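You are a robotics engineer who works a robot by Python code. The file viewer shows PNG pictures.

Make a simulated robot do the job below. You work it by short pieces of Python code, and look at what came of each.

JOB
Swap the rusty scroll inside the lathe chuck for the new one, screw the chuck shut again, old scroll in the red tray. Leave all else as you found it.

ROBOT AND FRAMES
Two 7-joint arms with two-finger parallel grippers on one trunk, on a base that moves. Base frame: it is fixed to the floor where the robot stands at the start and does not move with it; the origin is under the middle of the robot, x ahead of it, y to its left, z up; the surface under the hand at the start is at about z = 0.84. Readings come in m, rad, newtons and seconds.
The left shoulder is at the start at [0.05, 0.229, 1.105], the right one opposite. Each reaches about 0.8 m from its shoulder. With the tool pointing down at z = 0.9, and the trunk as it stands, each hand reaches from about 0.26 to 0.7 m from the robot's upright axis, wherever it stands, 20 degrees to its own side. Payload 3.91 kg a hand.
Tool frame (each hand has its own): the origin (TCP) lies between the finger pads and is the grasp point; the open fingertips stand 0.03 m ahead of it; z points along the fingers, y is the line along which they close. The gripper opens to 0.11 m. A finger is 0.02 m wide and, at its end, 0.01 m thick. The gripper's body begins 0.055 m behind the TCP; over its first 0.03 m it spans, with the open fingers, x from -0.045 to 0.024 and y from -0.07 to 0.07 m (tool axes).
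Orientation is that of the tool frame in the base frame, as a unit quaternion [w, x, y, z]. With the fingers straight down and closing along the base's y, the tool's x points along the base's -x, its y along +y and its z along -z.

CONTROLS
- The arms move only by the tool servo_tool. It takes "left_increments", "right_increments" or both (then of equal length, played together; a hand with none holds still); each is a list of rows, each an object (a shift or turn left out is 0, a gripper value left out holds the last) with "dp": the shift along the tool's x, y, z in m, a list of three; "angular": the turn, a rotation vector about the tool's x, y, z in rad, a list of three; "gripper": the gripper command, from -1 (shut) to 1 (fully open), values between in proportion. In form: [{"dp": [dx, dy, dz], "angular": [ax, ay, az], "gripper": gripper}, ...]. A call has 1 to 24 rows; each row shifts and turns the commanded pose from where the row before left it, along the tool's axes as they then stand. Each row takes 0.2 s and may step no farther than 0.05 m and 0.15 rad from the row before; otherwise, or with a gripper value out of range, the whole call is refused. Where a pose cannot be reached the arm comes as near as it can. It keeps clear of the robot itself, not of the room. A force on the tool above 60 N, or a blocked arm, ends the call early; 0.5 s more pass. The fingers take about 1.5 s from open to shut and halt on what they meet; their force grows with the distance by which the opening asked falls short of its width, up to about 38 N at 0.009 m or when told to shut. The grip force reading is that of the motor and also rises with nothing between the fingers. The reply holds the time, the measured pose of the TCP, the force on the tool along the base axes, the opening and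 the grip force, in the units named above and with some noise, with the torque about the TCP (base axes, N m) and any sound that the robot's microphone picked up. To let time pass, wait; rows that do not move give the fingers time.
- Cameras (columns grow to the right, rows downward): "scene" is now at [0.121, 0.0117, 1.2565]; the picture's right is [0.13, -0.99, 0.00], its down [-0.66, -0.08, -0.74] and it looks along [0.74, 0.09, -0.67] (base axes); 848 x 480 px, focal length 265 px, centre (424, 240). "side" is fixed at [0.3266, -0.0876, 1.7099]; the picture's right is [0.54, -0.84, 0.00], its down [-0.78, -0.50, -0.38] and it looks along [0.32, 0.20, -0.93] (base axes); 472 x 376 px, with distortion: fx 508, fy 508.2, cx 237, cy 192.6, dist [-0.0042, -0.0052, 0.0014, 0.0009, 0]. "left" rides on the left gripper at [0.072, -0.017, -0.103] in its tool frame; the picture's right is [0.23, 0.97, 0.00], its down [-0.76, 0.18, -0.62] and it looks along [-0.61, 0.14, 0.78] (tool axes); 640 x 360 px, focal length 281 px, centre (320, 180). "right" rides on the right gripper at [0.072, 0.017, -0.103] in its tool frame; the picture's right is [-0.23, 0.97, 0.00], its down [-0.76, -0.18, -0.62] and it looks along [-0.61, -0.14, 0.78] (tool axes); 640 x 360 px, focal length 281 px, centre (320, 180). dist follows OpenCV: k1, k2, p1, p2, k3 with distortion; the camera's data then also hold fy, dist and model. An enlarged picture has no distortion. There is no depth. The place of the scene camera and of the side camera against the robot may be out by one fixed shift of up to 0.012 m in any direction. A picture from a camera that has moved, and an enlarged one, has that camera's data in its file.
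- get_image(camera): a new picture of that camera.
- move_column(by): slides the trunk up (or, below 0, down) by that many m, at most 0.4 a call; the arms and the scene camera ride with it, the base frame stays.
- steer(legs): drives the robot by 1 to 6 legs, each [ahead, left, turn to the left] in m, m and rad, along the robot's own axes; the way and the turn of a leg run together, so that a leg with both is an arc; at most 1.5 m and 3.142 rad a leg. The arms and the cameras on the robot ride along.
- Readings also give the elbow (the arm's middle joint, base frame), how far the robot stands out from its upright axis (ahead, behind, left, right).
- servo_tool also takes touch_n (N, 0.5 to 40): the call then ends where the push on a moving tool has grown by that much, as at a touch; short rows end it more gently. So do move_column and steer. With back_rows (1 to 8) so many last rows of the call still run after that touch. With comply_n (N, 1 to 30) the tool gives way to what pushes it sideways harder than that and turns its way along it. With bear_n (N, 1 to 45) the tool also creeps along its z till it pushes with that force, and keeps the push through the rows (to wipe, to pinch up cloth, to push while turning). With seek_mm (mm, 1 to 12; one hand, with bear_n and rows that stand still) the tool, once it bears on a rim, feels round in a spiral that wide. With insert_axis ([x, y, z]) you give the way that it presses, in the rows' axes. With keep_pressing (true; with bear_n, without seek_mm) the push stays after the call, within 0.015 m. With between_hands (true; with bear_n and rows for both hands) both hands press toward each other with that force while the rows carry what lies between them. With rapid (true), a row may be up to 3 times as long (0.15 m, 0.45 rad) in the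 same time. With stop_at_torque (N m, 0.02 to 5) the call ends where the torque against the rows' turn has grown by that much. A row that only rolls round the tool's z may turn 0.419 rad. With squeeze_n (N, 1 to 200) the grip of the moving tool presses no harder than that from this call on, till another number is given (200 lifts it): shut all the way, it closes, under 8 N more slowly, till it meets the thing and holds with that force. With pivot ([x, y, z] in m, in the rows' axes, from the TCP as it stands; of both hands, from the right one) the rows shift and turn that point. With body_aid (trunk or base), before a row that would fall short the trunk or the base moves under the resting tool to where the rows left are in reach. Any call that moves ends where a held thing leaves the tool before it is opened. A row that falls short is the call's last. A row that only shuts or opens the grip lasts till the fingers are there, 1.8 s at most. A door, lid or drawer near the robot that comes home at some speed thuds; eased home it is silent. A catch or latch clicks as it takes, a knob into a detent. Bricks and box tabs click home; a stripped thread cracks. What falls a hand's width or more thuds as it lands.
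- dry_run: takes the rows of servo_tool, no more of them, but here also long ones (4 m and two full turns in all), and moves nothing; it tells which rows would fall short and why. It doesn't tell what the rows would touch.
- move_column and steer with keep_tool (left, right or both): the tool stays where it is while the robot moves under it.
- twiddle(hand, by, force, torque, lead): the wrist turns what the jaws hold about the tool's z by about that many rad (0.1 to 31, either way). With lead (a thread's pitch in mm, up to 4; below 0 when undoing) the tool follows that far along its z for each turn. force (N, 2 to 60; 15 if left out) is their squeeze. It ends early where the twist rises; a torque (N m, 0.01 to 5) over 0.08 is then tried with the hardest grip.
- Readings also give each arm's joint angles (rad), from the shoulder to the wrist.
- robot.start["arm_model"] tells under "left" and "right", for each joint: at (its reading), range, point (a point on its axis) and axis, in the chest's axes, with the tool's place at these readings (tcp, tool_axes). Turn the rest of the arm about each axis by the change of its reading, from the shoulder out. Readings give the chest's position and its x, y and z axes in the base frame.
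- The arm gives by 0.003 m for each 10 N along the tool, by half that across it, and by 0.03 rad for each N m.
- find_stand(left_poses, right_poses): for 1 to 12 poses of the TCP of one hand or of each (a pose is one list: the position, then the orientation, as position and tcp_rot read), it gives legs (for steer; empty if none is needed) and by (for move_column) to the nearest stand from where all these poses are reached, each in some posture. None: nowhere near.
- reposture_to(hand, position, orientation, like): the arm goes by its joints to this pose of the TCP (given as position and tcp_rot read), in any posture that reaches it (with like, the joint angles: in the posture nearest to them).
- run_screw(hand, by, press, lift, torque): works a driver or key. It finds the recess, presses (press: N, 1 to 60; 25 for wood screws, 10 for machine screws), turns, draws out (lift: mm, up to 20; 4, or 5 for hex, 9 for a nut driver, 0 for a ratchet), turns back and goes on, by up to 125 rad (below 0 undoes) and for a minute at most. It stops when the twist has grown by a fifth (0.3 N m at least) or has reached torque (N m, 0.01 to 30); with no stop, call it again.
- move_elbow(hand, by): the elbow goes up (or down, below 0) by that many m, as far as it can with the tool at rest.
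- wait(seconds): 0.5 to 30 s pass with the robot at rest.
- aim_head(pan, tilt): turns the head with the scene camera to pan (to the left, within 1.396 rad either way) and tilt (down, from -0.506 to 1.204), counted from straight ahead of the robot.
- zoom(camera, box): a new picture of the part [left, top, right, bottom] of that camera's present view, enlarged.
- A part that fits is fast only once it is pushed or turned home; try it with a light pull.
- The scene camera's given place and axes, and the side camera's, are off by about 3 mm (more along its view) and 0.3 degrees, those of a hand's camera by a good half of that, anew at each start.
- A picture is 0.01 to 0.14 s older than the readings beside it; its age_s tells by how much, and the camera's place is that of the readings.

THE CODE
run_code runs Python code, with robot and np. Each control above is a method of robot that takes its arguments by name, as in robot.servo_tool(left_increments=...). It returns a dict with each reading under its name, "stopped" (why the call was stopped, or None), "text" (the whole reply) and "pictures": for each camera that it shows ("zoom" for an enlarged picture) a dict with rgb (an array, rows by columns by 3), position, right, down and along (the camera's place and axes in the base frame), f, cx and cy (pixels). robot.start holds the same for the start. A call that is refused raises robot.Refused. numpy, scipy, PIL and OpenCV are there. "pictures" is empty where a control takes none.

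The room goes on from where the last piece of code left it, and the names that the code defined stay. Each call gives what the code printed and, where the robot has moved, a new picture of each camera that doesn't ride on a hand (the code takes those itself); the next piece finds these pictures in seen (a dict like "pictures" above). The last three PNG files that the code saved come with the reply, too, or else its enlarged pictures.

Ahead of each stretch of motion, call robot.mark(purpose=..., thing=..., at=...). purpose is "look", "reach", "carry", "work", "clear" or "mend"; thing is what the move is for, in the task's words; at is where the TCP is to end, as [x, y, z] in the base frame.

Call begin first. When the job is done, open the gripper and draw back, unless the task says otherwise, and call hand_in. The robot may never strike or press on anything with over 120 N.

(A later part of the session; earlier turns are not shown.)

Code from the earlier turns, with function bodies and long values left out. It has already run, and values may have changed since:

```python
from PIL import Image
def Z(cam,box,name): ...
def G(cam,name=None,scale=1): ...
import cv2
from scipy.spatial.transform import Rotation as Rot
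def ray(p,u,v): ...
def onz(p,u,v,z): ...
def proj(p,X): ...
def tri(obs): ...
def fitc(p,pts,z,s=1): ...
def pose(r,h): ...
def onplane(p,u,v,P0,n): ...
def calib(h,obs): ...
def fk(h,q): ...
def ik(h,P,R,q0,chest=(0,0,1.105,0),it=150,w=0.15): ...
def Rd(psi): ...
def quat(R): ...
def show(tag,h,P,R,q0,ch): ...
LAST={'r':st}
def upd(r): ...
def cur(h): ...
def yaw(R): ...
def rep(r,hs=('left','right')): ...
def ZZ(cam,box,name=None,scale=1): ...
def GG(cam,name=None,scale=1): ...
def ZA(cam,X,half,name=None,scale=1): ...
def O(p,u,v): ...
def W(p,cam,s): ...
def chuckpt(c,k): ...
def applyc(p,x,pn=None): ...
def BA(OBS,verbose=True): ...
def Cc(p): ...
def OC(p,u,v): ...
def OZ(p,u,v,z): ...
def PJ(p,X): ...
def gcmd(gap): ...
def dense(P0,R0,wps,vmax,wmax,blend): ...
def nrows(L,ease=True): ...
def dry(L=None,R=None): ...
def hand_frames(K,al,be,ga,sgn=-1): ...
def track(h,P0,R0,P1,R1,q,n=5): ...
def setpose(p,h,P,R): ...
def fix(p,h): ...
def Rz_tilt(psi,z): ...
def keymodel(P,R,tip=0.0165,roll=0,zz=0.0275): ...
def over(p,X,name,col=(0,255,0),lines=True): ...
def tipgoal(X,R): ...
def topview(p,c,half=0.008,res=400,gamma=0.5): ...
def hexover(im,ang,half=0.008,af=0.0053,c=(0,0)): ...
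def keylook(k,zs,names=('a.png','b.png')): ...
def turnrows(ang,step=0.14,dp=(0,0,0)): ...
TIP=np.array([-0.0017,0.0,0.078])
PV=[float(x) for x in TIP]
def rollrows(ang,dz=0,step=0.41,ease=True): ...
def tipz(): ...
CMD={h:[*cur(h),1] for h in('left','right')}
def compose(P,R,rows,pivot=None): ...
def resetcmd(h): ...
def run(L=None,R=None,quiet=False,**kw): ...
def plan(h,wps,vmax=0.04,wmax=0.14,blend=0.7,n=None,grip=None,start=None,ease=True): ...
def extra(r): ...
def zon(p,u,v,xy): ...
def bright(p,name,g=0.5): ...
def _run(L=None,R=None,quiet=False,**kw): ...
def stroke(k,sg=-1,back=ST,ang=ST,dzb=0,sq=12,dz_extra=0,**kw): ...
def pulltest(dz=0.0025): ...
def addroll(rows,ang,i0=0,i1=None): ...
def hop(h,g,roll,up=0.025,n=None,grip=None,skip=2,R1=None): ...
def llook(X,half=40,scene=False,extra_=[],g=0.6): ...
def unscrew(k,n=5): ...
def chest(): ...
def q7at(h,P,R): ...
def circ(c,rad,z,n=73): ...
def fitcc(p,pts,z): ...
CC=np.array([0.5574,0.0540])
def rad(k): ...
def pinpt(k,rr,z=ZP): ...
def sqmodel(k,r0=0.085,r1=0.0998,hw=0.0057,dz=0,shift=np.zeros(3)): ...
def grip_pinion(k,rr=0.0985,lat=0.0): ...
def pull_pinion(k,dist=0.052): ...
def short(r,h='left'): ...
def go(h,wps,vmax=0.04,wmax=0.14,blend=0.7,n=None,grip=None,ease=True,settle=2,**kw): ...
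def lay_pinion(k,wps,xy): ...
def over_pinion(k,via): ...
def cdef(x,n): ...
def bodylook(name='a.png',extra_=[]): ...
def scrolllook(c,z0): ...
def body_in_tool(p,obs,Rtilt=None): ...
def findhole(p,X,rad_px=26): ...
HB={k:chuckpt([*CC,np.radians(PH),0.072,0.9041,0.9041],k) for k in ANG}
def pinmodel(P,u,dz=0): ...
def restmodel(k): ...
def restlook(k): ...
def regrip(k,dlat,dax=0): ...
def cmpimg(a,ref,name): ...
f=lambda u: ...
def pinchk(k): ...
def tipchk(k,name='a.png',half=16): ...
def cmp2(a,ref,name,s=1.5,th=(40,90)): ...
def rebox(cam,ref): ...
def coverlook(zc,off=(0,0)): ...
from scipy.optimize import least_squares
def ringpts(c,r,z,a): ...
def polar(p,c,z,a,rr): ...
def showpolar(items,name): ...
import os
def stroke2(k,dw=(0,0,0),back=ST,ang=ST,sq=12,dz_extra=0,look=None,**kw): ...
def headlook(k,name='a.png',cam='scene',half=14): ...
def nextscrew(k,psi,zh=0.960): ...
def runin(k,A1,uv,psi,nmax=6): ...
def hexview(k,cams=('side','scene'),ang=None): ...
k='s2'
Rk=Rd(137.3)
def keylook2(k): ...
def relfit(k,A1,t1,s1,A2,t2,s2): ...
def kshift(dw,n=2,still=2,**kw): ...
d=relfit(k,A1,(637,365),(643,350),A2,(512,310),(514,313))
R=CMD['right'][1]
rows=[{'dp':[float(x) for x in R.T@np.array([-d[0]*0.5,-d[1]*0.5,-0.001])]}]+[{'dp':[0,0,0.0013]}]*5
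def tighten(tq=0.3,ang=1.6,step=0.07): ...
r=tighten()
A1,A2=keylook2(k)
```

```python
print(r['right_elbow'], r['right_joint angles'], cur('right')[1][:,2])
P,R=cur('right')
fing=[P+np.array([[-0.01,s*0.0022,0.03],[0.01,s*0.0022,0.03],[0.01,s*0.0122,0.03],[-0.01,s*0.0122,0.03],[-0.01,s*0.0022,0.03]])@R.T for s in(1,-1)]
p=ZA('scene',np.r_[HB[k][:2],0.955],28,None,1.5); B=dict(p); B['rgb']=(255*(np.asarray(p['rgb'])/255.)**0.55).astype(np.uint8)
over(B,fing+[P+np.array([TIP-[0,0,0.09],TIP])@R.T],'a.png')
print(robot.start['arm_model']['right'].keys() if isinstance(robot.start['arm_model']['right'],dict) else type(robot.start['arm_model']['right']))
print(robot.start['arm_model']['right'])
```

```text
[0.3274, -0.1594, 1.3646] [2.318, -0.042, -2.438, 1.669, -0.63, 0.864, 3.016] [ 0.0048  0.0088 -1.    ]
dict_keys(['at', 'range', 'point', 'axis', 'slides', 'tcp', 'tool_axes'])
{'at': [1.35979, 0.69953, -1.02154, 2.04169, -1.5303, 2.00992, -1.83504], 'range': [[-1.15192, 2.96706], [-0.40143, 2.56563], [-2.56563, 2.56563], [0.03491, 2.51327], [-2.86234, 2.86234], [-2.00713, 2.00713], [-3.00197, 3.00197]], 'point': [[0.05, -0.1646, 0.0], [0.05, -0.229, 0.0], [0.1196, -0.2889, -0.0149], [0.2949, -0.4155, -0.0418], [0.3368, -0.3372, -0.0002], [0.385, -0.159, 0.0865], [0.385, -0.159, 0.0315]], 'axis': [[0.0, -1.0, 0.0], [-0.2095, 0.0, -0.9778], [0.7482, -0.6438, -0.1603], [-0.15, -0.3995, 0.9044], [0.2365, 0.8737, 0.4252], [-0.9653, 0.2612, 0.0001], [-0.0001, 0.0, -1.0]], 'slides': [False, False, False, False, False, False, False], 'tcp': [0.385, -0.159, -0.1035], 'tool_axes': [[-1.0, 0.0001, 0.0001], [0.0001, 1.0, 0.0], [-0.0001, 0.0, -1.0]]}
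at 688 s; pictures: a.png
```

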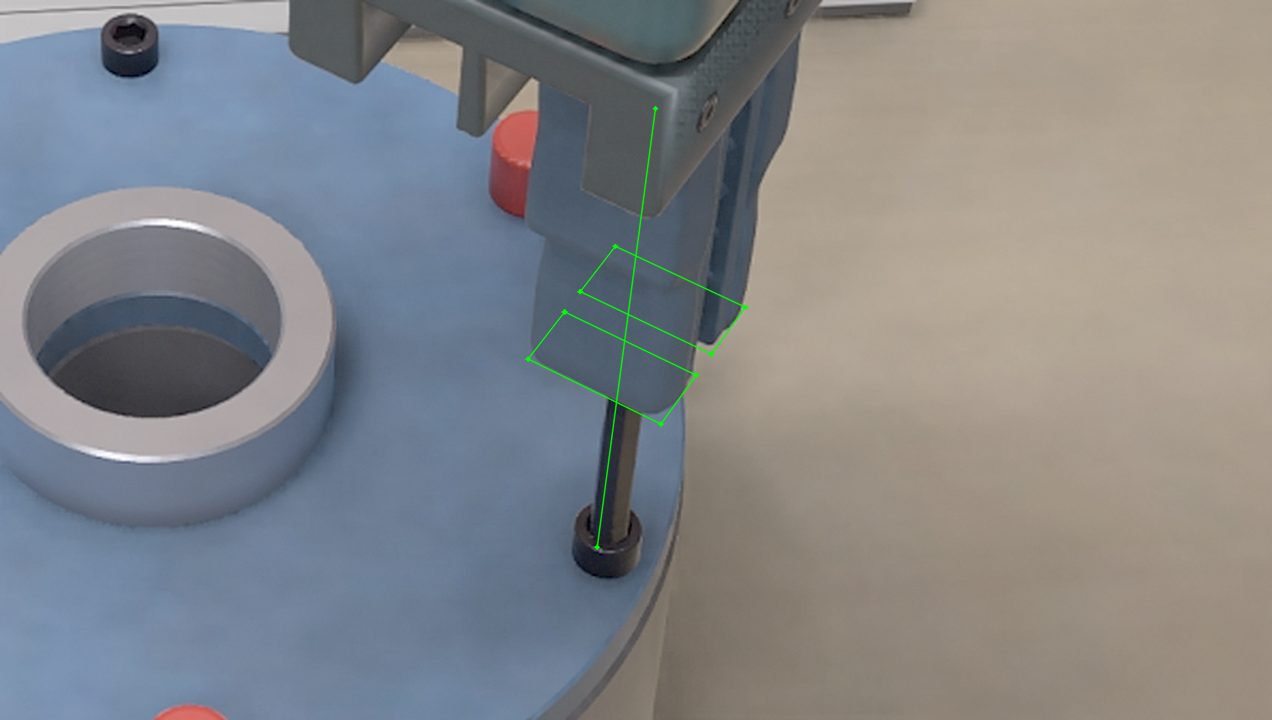

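```python
def heads(name='a.png',ks=('s1','s2','s3')):
    ims=[]
    for kk in ks:
        X=np.r_[HB[kk][:2],0.9154]; p=ZA('scene',X,9,None,1); im=(255*(np.asarray(p['rgb'])/255.)**0.55).astype(np.uint8)
        u,v=PJ(p,X)[0]; im=cv2.resize(im,None,fx=3,fy=3,interpolation=cv2.INTER_CUBIC)
        for z,col in((0.9123,(0,255,0)),(0.9184,(255,255,0))):
            for q in PJ(p,ringpts(HB[kk],0.005,z,np.linspace(0,6.283,25))): cv2.circle(im,(int(q[0]*3),int(q[1]*3)),1,col,-1)
        for q in PJ(p,ringpts(CC,0.080,0.9123,np.linspace(0,6.283,361))): cv2.circle(im,(int(q[0]*3),int(q[1]*3)),1,(255,0,0),-1)
        ims.append(im[int(v*3)-260:int(v*3)+260,int(u*3)-230:int(u*3)+230])
    Image.fromarray(np.hstack(ims)).save(name)
heads()
fs=sorted(os.listdir('pics')); print(len(fs),fs[:5],fs[-5:])
```

```text
1284 ['000_left.json', '000_left.png', '000_right.json', '000_right.png', '000_scene.json'] ['767_zoom.png', '768_scene.json', '768_scene.png', '769_zoom.json', '769_zoom.png']
at 688 s; pictures: a.png
```

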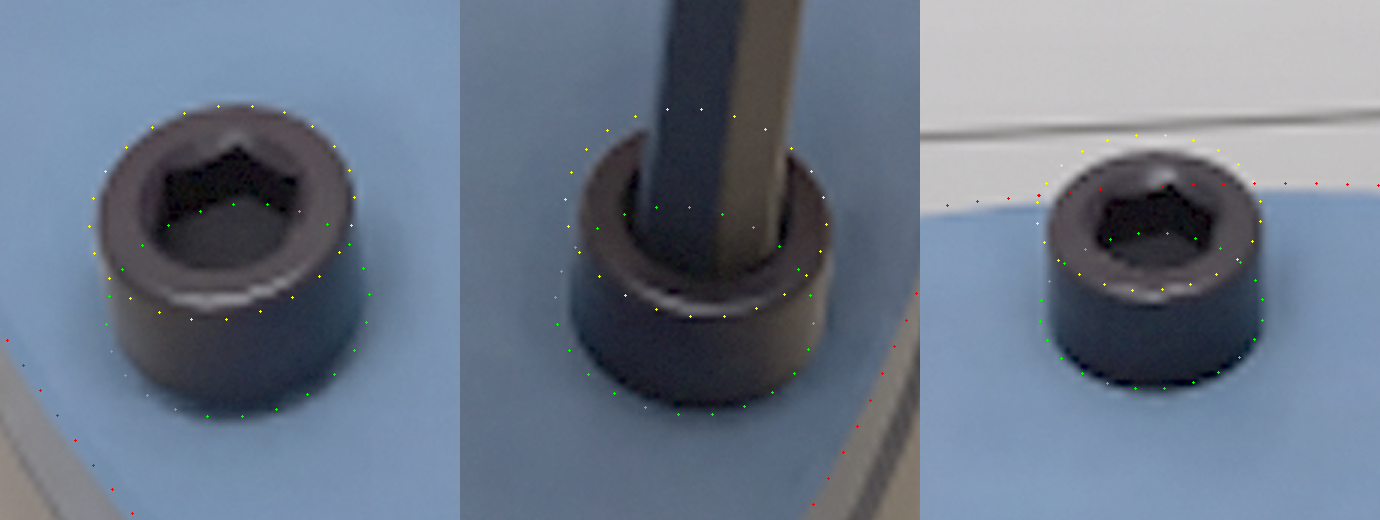

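```python
resetcmd('right')
r=run(R=[{'dp':[0,0,-0.003]},{'dp':[0,0,-0.003]},{'dp':[0,0,-0.0025]},{}],quiet=True); short(r,'right'); print(tipz())
A1,A2=keylook2(k)
```

```text
t 688.4  [ 0.5145 -0.0084  1.0016] yaw 49 F [-0.2, -0.3, 0.2] M [-0.03, 0.0, 0.02] gap 0.0044 q7 3.009 []
[ 0.5157 -0.0073  0.9236]
tip by reading [ 0.5157 -0.0073  0.9236] pred [[637.0, 362.0], [631.0, 367.0]] [[531.0, 300.0], [510.0, 318.0]]
at 688 s; pictures: scene, side, a.png, b.png
```

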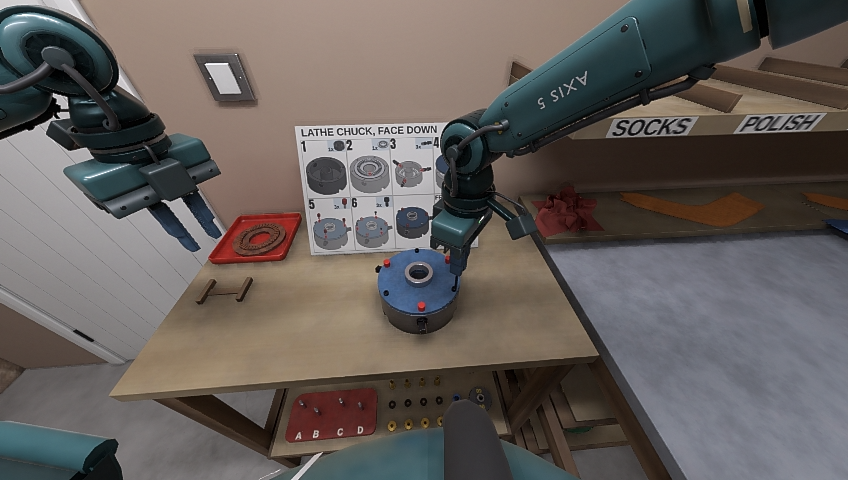

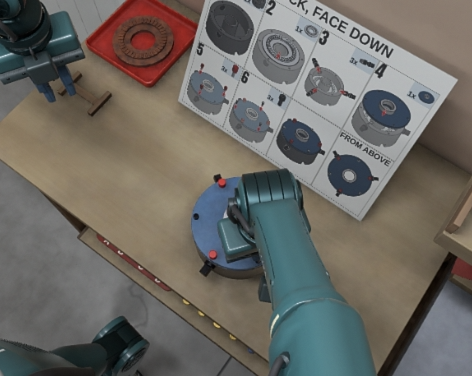

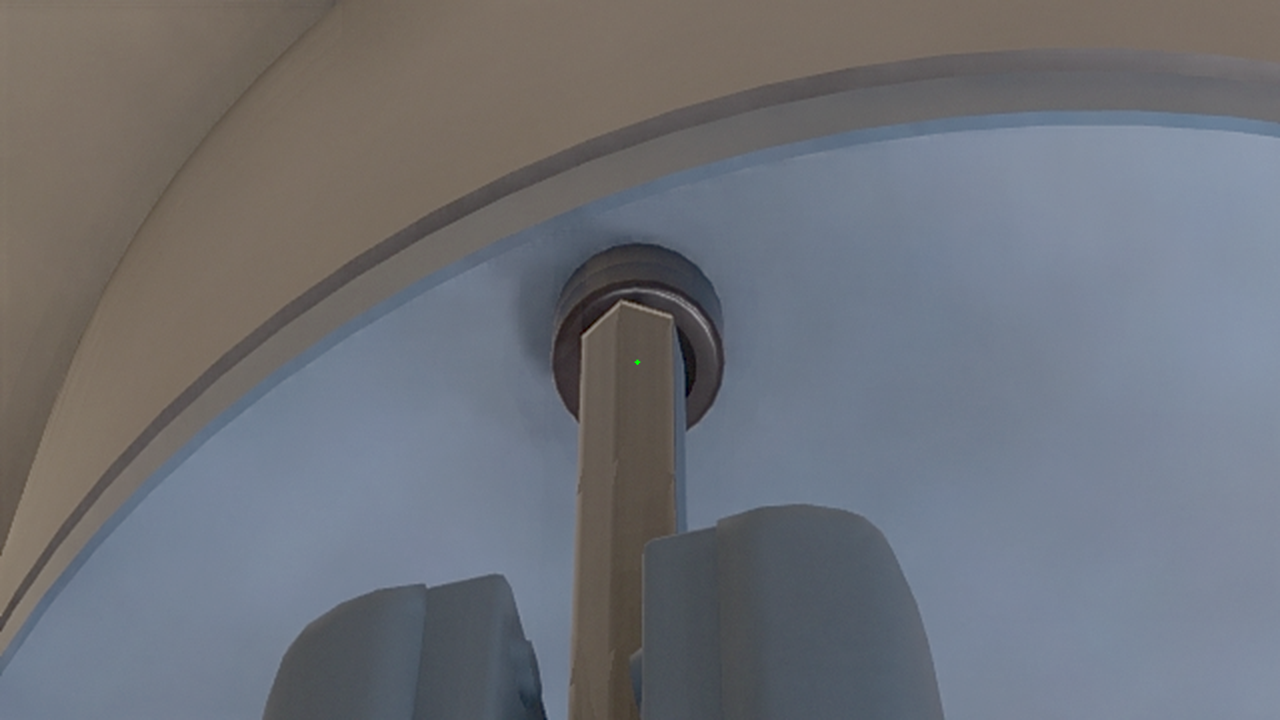

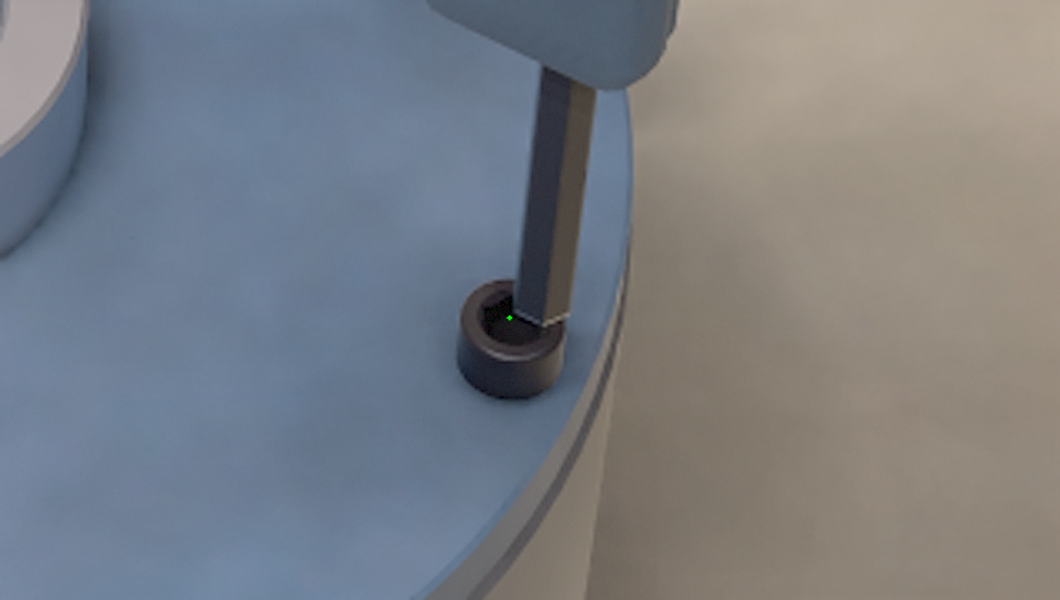

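```python
P,R=cur('right'); o=least_squares(lambda x:PJ(A1,P+R@np.array([x[0],x[1],0.078]))[0]-np.array([632,339]),[0,0],x_scale=1e-3); print(o.x)
TIP=np.array([o.x[0],o.x[1],0.078]); PV=[float(x) for x in TIP]
d=relfit(k,A1,(632,342),(638,358),A2,(542,301),(512,318))
def rollshift(ang,dw,n=None,lean=True):
    "roll about the key's axis while shifting its tip by dw (base frame)"
    R=CMD['right'][1]; rows=rollrows(ang); n=len(rows); acc=0
    for w in rows:
        Ri=R@Rot.from_rotvec([0,0,acc]).as_matrix(); w['dp']=[float(x) for x in Ri.T@np.array(dw)/n]; acc+=w['angular'][2]
    return rows
r=run(R=rollshift(-np.radians(303),[-d[0],-d[1],0])+[{}]*2,pivot=PV,rapid=True,quiet=True); short(r,'right'); print(tipz(),r['right_elbow'],cur('right')[1][:,2])
A1,A2=keylook2(k)
```

```text
[-0.0004  0.    ]
tip - socket mm [-2.17 -1.94  4.91] res [-0. -0. -0. -0.]
  t 691.8  [ 0.518  -0.005   1.0008] yaw -8 F [-0.5, -0.2, 0.0] M [-0.02, 0.01, 0.04] gap 0.0044 q7 -1.923 ['right_mean force: [0.38, 0.28, -0.38]']
[ 0.5182 -0.0049  0.9228] [0.36, -0.2596, 1.236] [-0.0019  0.0021 -1.    ]
tip by reading [ 0.5182 -0.0049  0.9228] pred [[638.0, 363.0], [614.0, 334.0]] [[500.0, 276.0], [511.0, 308.0]]
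at 692 s; pictures: scene, side, a.png, b.png
```

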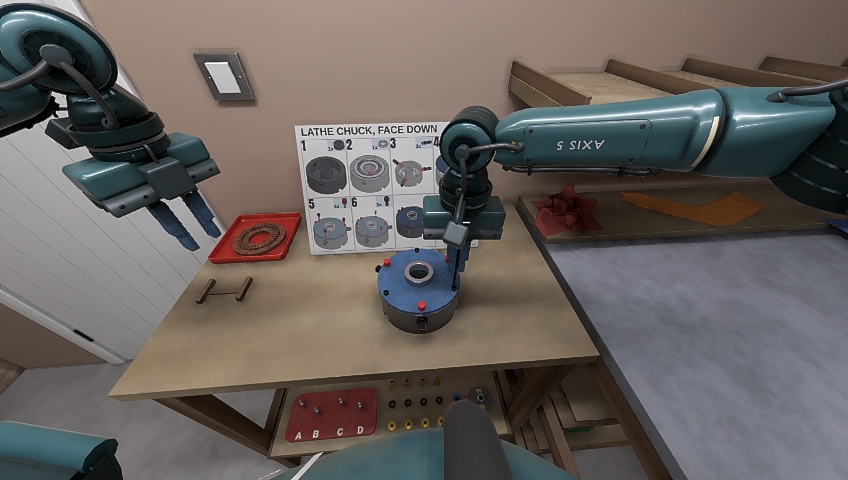

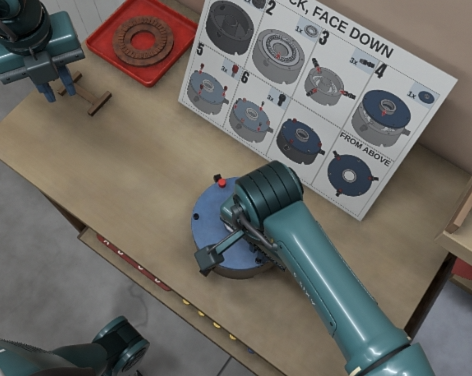

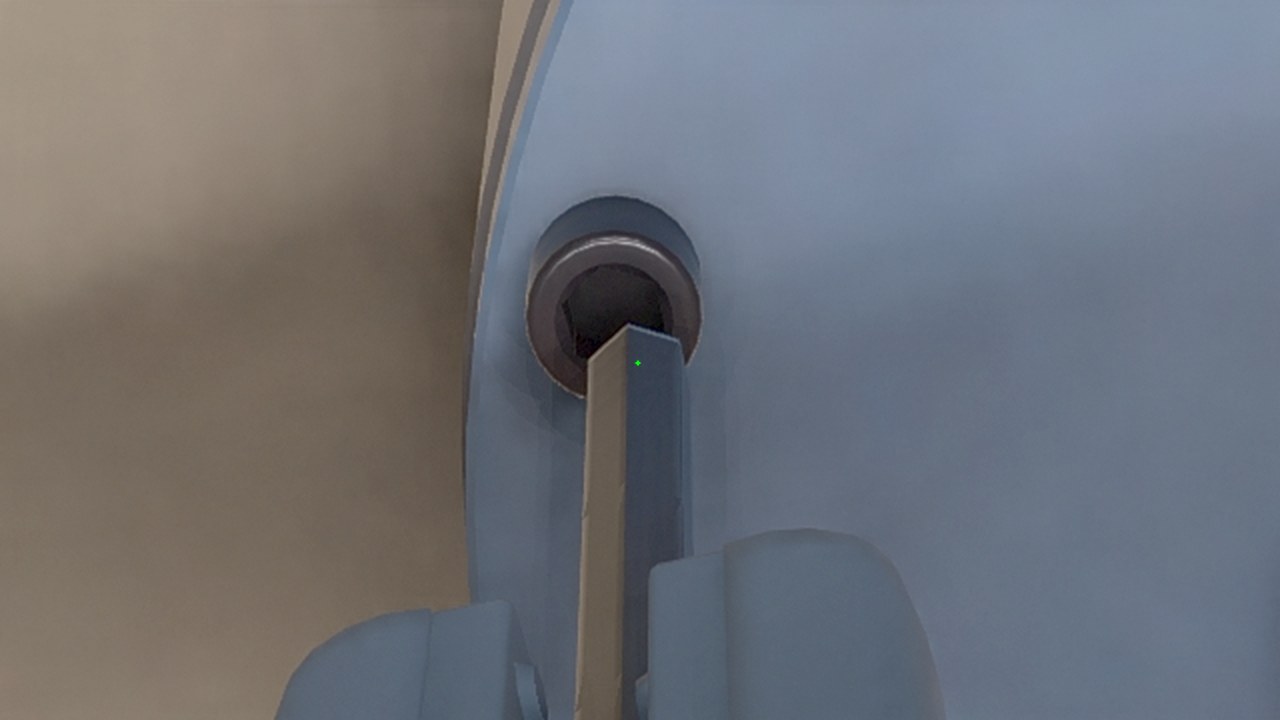

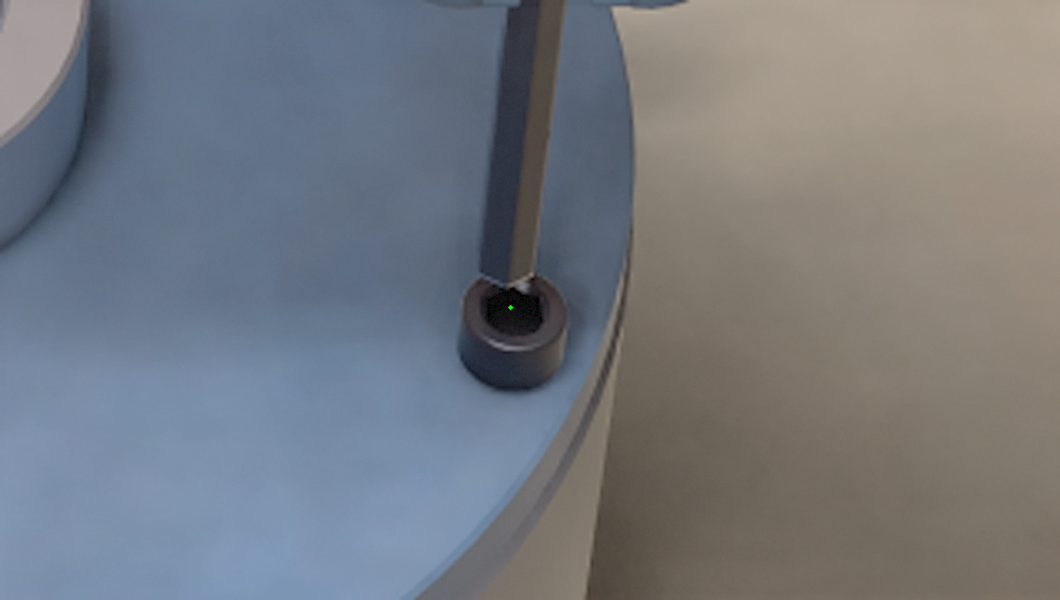

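```python
def relfit(k,A1,t1,s1,A2,t2,s2):
    c=np.r_[HB[k][:2],0.9184]; dzp=tipz()[2]-0.9184
    def res(d):
        return np.r_[(PJ(A1,c+d)[0]-PJ(A1,c)[0]-(np.array(t1)-s1))/3,(PJ(A2,c+d)[0]-PJ(A2,c)[0]-(np.array(t2)-s2))/2,(d[2]-dzp)/0.001]
    o=least_squares(res,np.zeros(3),x_scale=1e-3); print('tip - socket mm',np.round(o.x*1000,2),'res',o.fun.round(1)); return o.x
d=relfit(k,A1,(638,366),(614,315),A2,(508,264),(514,309))
c=OZ(A1,614,315,0.9184); im=topview(A1,c).copy(); im2=topview(A2,OZ(A2,514,309,0.9184)).copy()
for I in(im,im2):
    for j in range(6):
        a=np.radians(yaw(cur('right')[1])+60*j); cv2.circle(I,(int(200-np.sin(a)*0.0036/0.008*200),int(200-np.cos(a)*0.0036/0.008*200)),2,(0,255,0),-1)
Image.fromarray(np.hstack([im,im2])).save('a.png')
```

```text
tip - socket mm [1.36 0.78 4.93] res [-0.7  0.3 -0.8  0.3  0.5]
at 692 s; pictures: a.png
```

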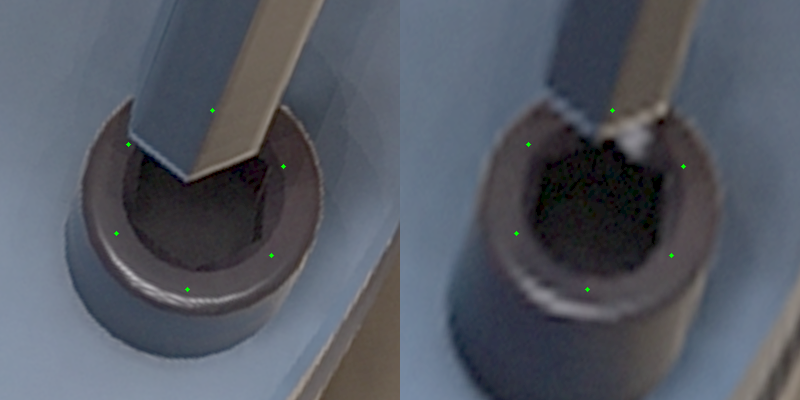

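```python
kshift([-d[0]*0.9,-d[1]*0.9,-0.003])
A1,A2=keylook2(k)
```

```text
t 692.7  [ 0.5164 -0.0052  0.9981] yaw -8 F [-0.3, -0.1, -0.2] M [0.03, -0.01, 0.0] gap 0.0044 q7 -1.916 ['right_mean force: [0.19, -0.01, -0.26]']
   tip [ 0.5166 -0.0051  0.9201]
tip by reading [ 0.5166 -0.0051  0.9201] pred [[638.0, 363.0], [628.0, 378.0]] [[504.0, 309.0], [511.0, 308.0]]
at 693 s; pictures: scene, side, a.png, b.png
```

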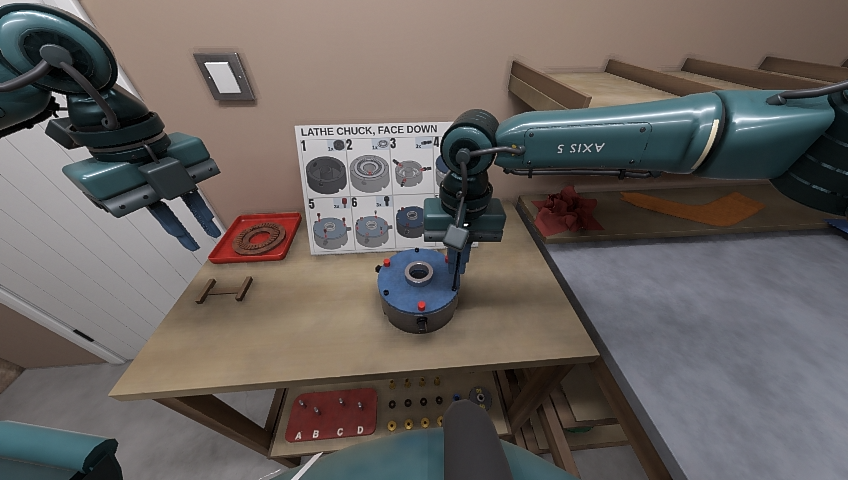

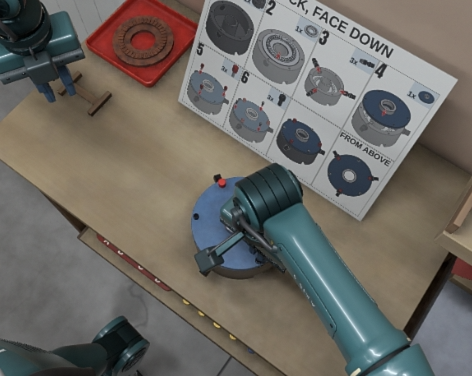

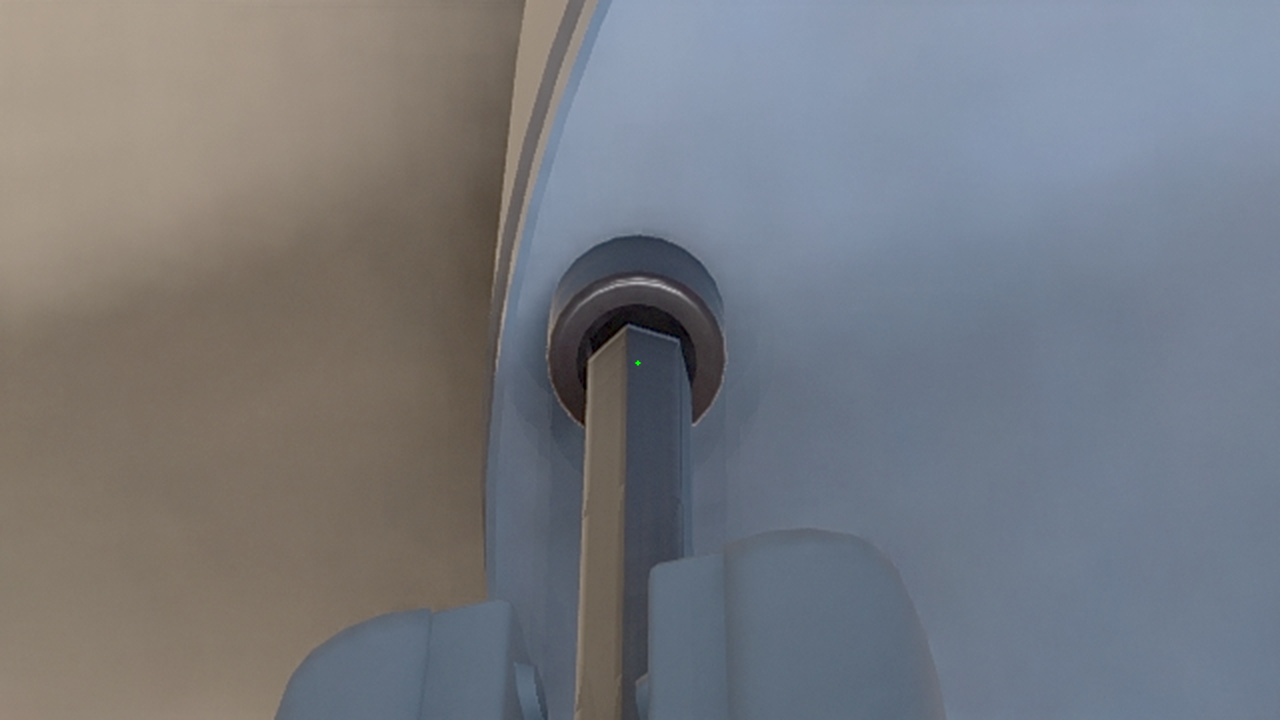

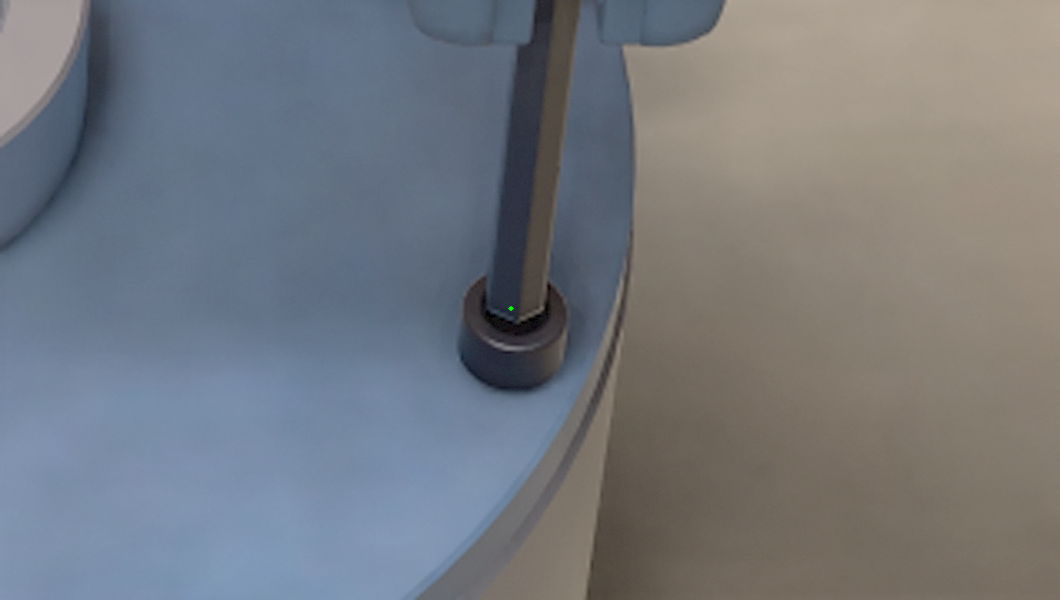

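```python
d=relfit(k,A1,(638,366),(637,358),A2,(516.5,298),(514,309))
def insert(d,n=6):
    R=CMD['right'][1]
    rows=[{'dp':[float(x) for x in R.T@np.array([-d[0]*0.6,-d[1]*0.6,-0.001])]}]+[{'dp':[0,0,0.0013]}]*n
    r=run(R=rows,touch_n=5,quiet=True); short(r,'right'); print('  tip',tipz()); return tipz()[2]<0.9168
ok=insert(d)
if ok: r=tighten(0.3,ang=min(4.6,2.75-LAST['r']['right_joint angles'][6]),step=0.1)
A1,A2=keylook2(k)
```

```text
tip - socket mm [-0.29  0.09  1.96] res [-0.5  0.2 -0.6  0.1  0.3]
  t 694.8 stopped in row 7 (right hand): the force [ 0.5163 -0.0064  0.9937] yaw -8 F [-0.4, -0.8, 0.8] M [-0.01, 0.02, 0.0] gap 0.0044 q7 -1.908 []
  tip [ 0.517  -0.0065  0.9157]
  t 704.4  [ 0.5161 -0.0056  0.9924] yaw 94 F [1.1, -1.1, -1.1] M [-0.09, -0.06, 0.04] gap 0.0044 q7 2.396 []
  turned 258.0034697339155 tip [ 0.5162 -0.0053  0.9144] None 38.1 ["right joints allow a turn about the tool's z of: [0.873, -5.585]"]
tip by reading [ 0.5162 -0.0053  0.9144] pred [[638.0, 363.0], [605.0, 382.0]] [[502.0, 348.0], [509.0, 306.0]]
at 704 s; pictures: scene, side, a.png, b.png
```

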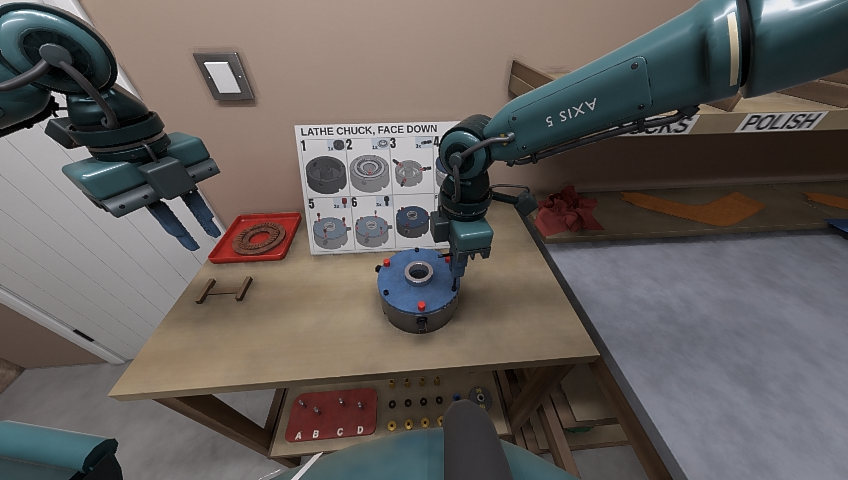

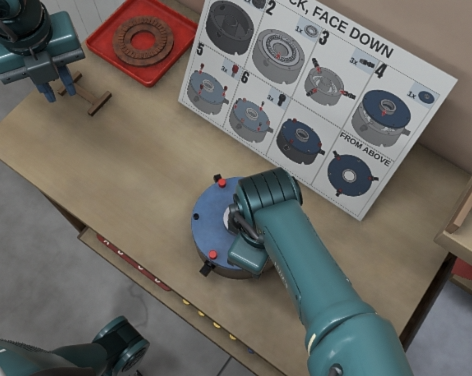

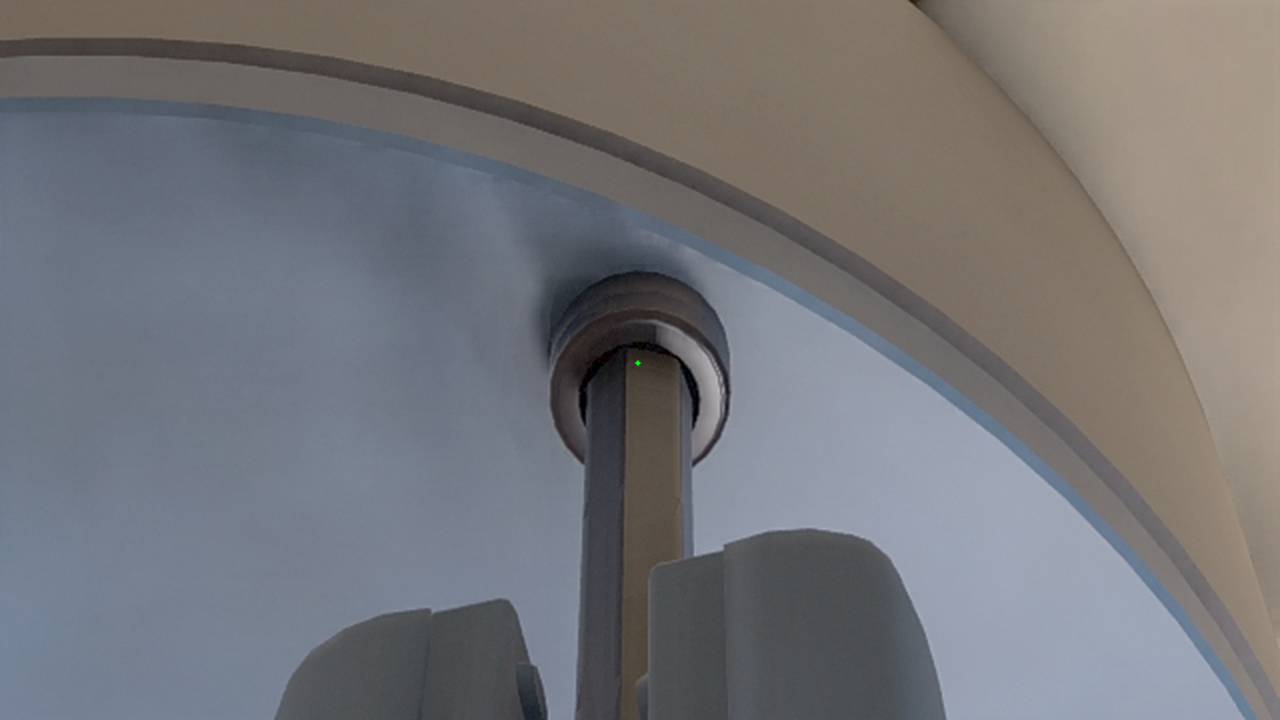

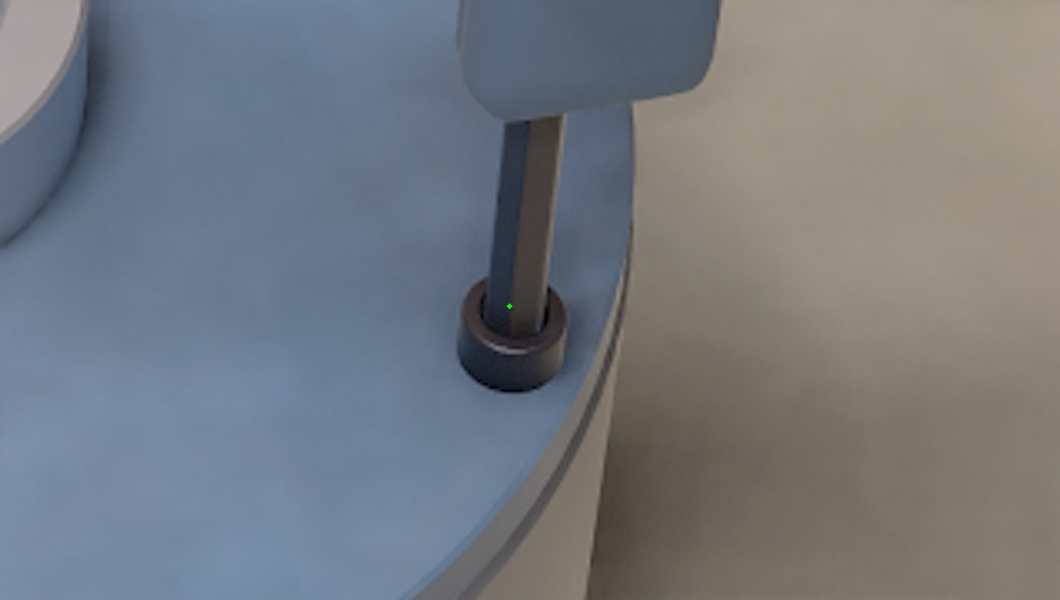

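```python
heads()
print(LAST['r']['text'])
```

```text
t: 704.4
left_position: [0.5397, 0.3584, 1.0901]
left_tcp_rot: [0.0, 0.886, 0.463, 0.001]
left_wrist_force: [-0.8, 0.0, 0.0]
left_moment: [-0.01, 0.0, -0.01]
left_finger_gap: 0.0198
left_grasp_force: 0.1
left_joint angles: [1.89, 1.354, -1.524, 2.04, -1.344, 1.859, 1.941]
left_elbow: [0.3646, 0.5878, 1.1903]
right_position: [0.5161, -0.0056, 0.9924]
right_tcp_rot: [0.0, 0.731, -0.682, 0.001]
right_wrist_force: [1.1, -1.1, -1.1]
right_moment: [-0.09, -0.06, 0.04]
right_finger_gap: 0.0044
right_grasp_force: 38.1
right_joint angles: [2.185, 0.082, -2.257, 1.658, -0.897, 1.012, 2.396]
right_elbow: [0.3401, -0.1989, 1.3324]
right joints allow a turn about the tool's z of: [0.873, -5.585]
trunk travel left (down, up): [-0.383, 0.12]
robot x, y, heading: [0.1062, 0.1088, -0.261]
stands out: [0.492, 0.295, 0.59, 0.3]
chest position: [0.1012, 0.1103, 1.1621]
chest axes: [[0.9666, -0.2565, -0.0003], [0.2565, 0.9666, 0.0002], [0.0003, -0.0003, 1.0]]
head pan, tilt: [0.127, 0.735]
at 704 s; pictures: a.png
```

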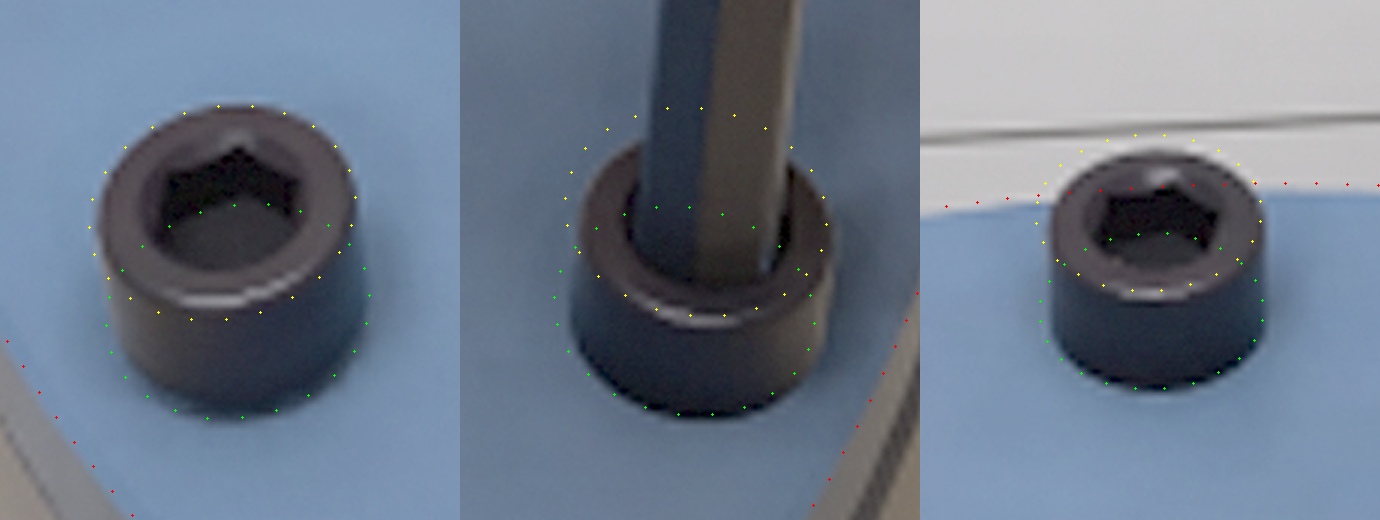

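```python
r=tighten(0.3,ang=0.78,step=0.06)
heads()
```

```text
t 708.3 stopped in row 10 (right hand): the torq [ 0.5159 -0.0059  0.9923] yaw 65 F [-0.5, -0.4, -0.1] M [-0.03, -0.07, 0.13] gap 0.0045 q7 2.84 []
  turned 29.29210736688478 tip [ 0.5167 -0.0051  0.9143] stopped in row 10 (right hand): the torque grew by the amount asked; the commanded pose is now the measured one 38.1 ["right joints allow a turn about the tool's z of: [0.349, -6.109]", 'stopped in row 10 (right hand): the torque grew by the amount asked; the commanded pose is now the measured one']
at 708 s; pictures: scene, side, a.png
```

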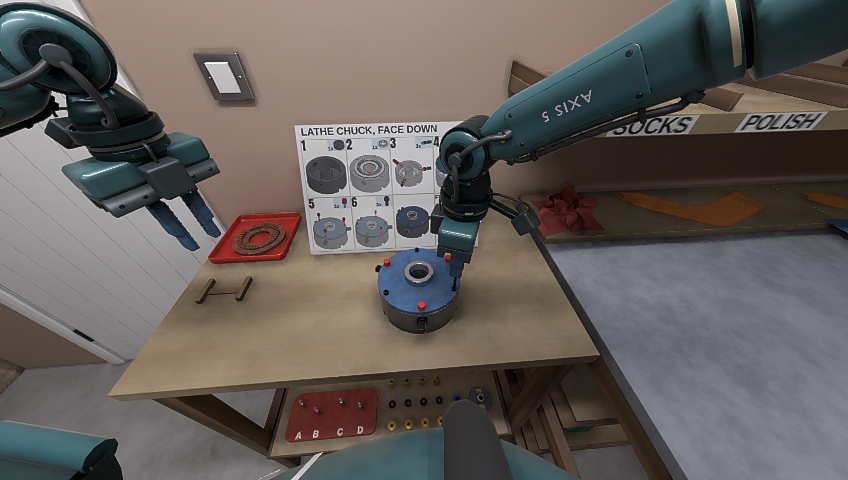

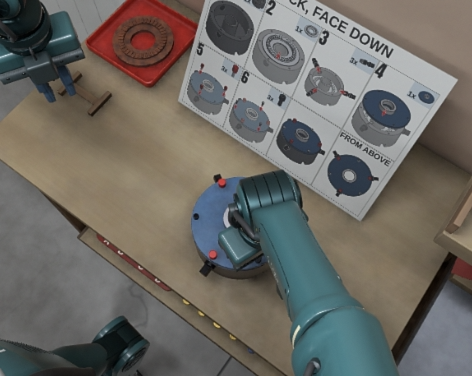

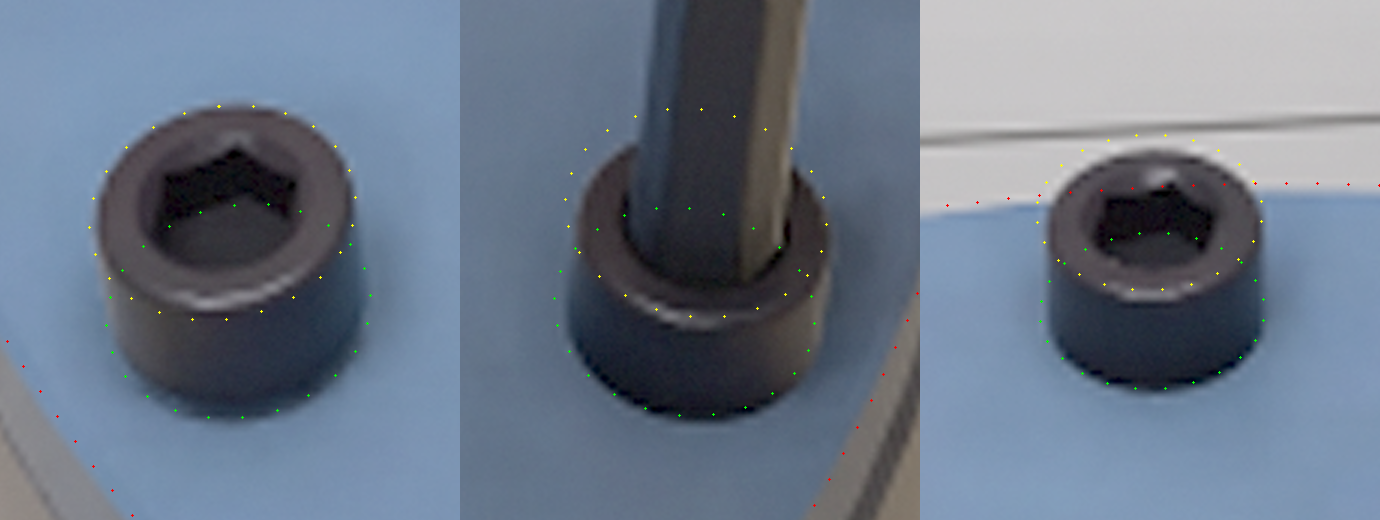

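```python
y0=yaw(cur('right')[1])
r=run(R=[{'angular':[0,0,0.035]}]*3+[{}]*2,pivot=PV,stop_at_torque=0.45,quiet=True); short(r,'right'); print(y0-yaw(cur('right')[1]),r['right_grasp_force'])
A1,A2=keylook2(k)
```

```text
t 709.8  [ 0.5163 -0.0059  0.9923] yaw 59 F [-2.3, 0.3, 0.0] M [0.02, -0.15, 0.37] gap 0.0045 q7 2.929 ['right_mean force: [-1.75, -0.45, 0.17]']
6.114179557711722 38.3
tip by reading [ 0.5168 -0.0052  0.9143] pred [[638.0, 363.0], [612.0, 394.0]] [[499.0, 363.0], [510.0, 325.0]]
at 710 s; pictures: scene, side, a.png, b.png
```

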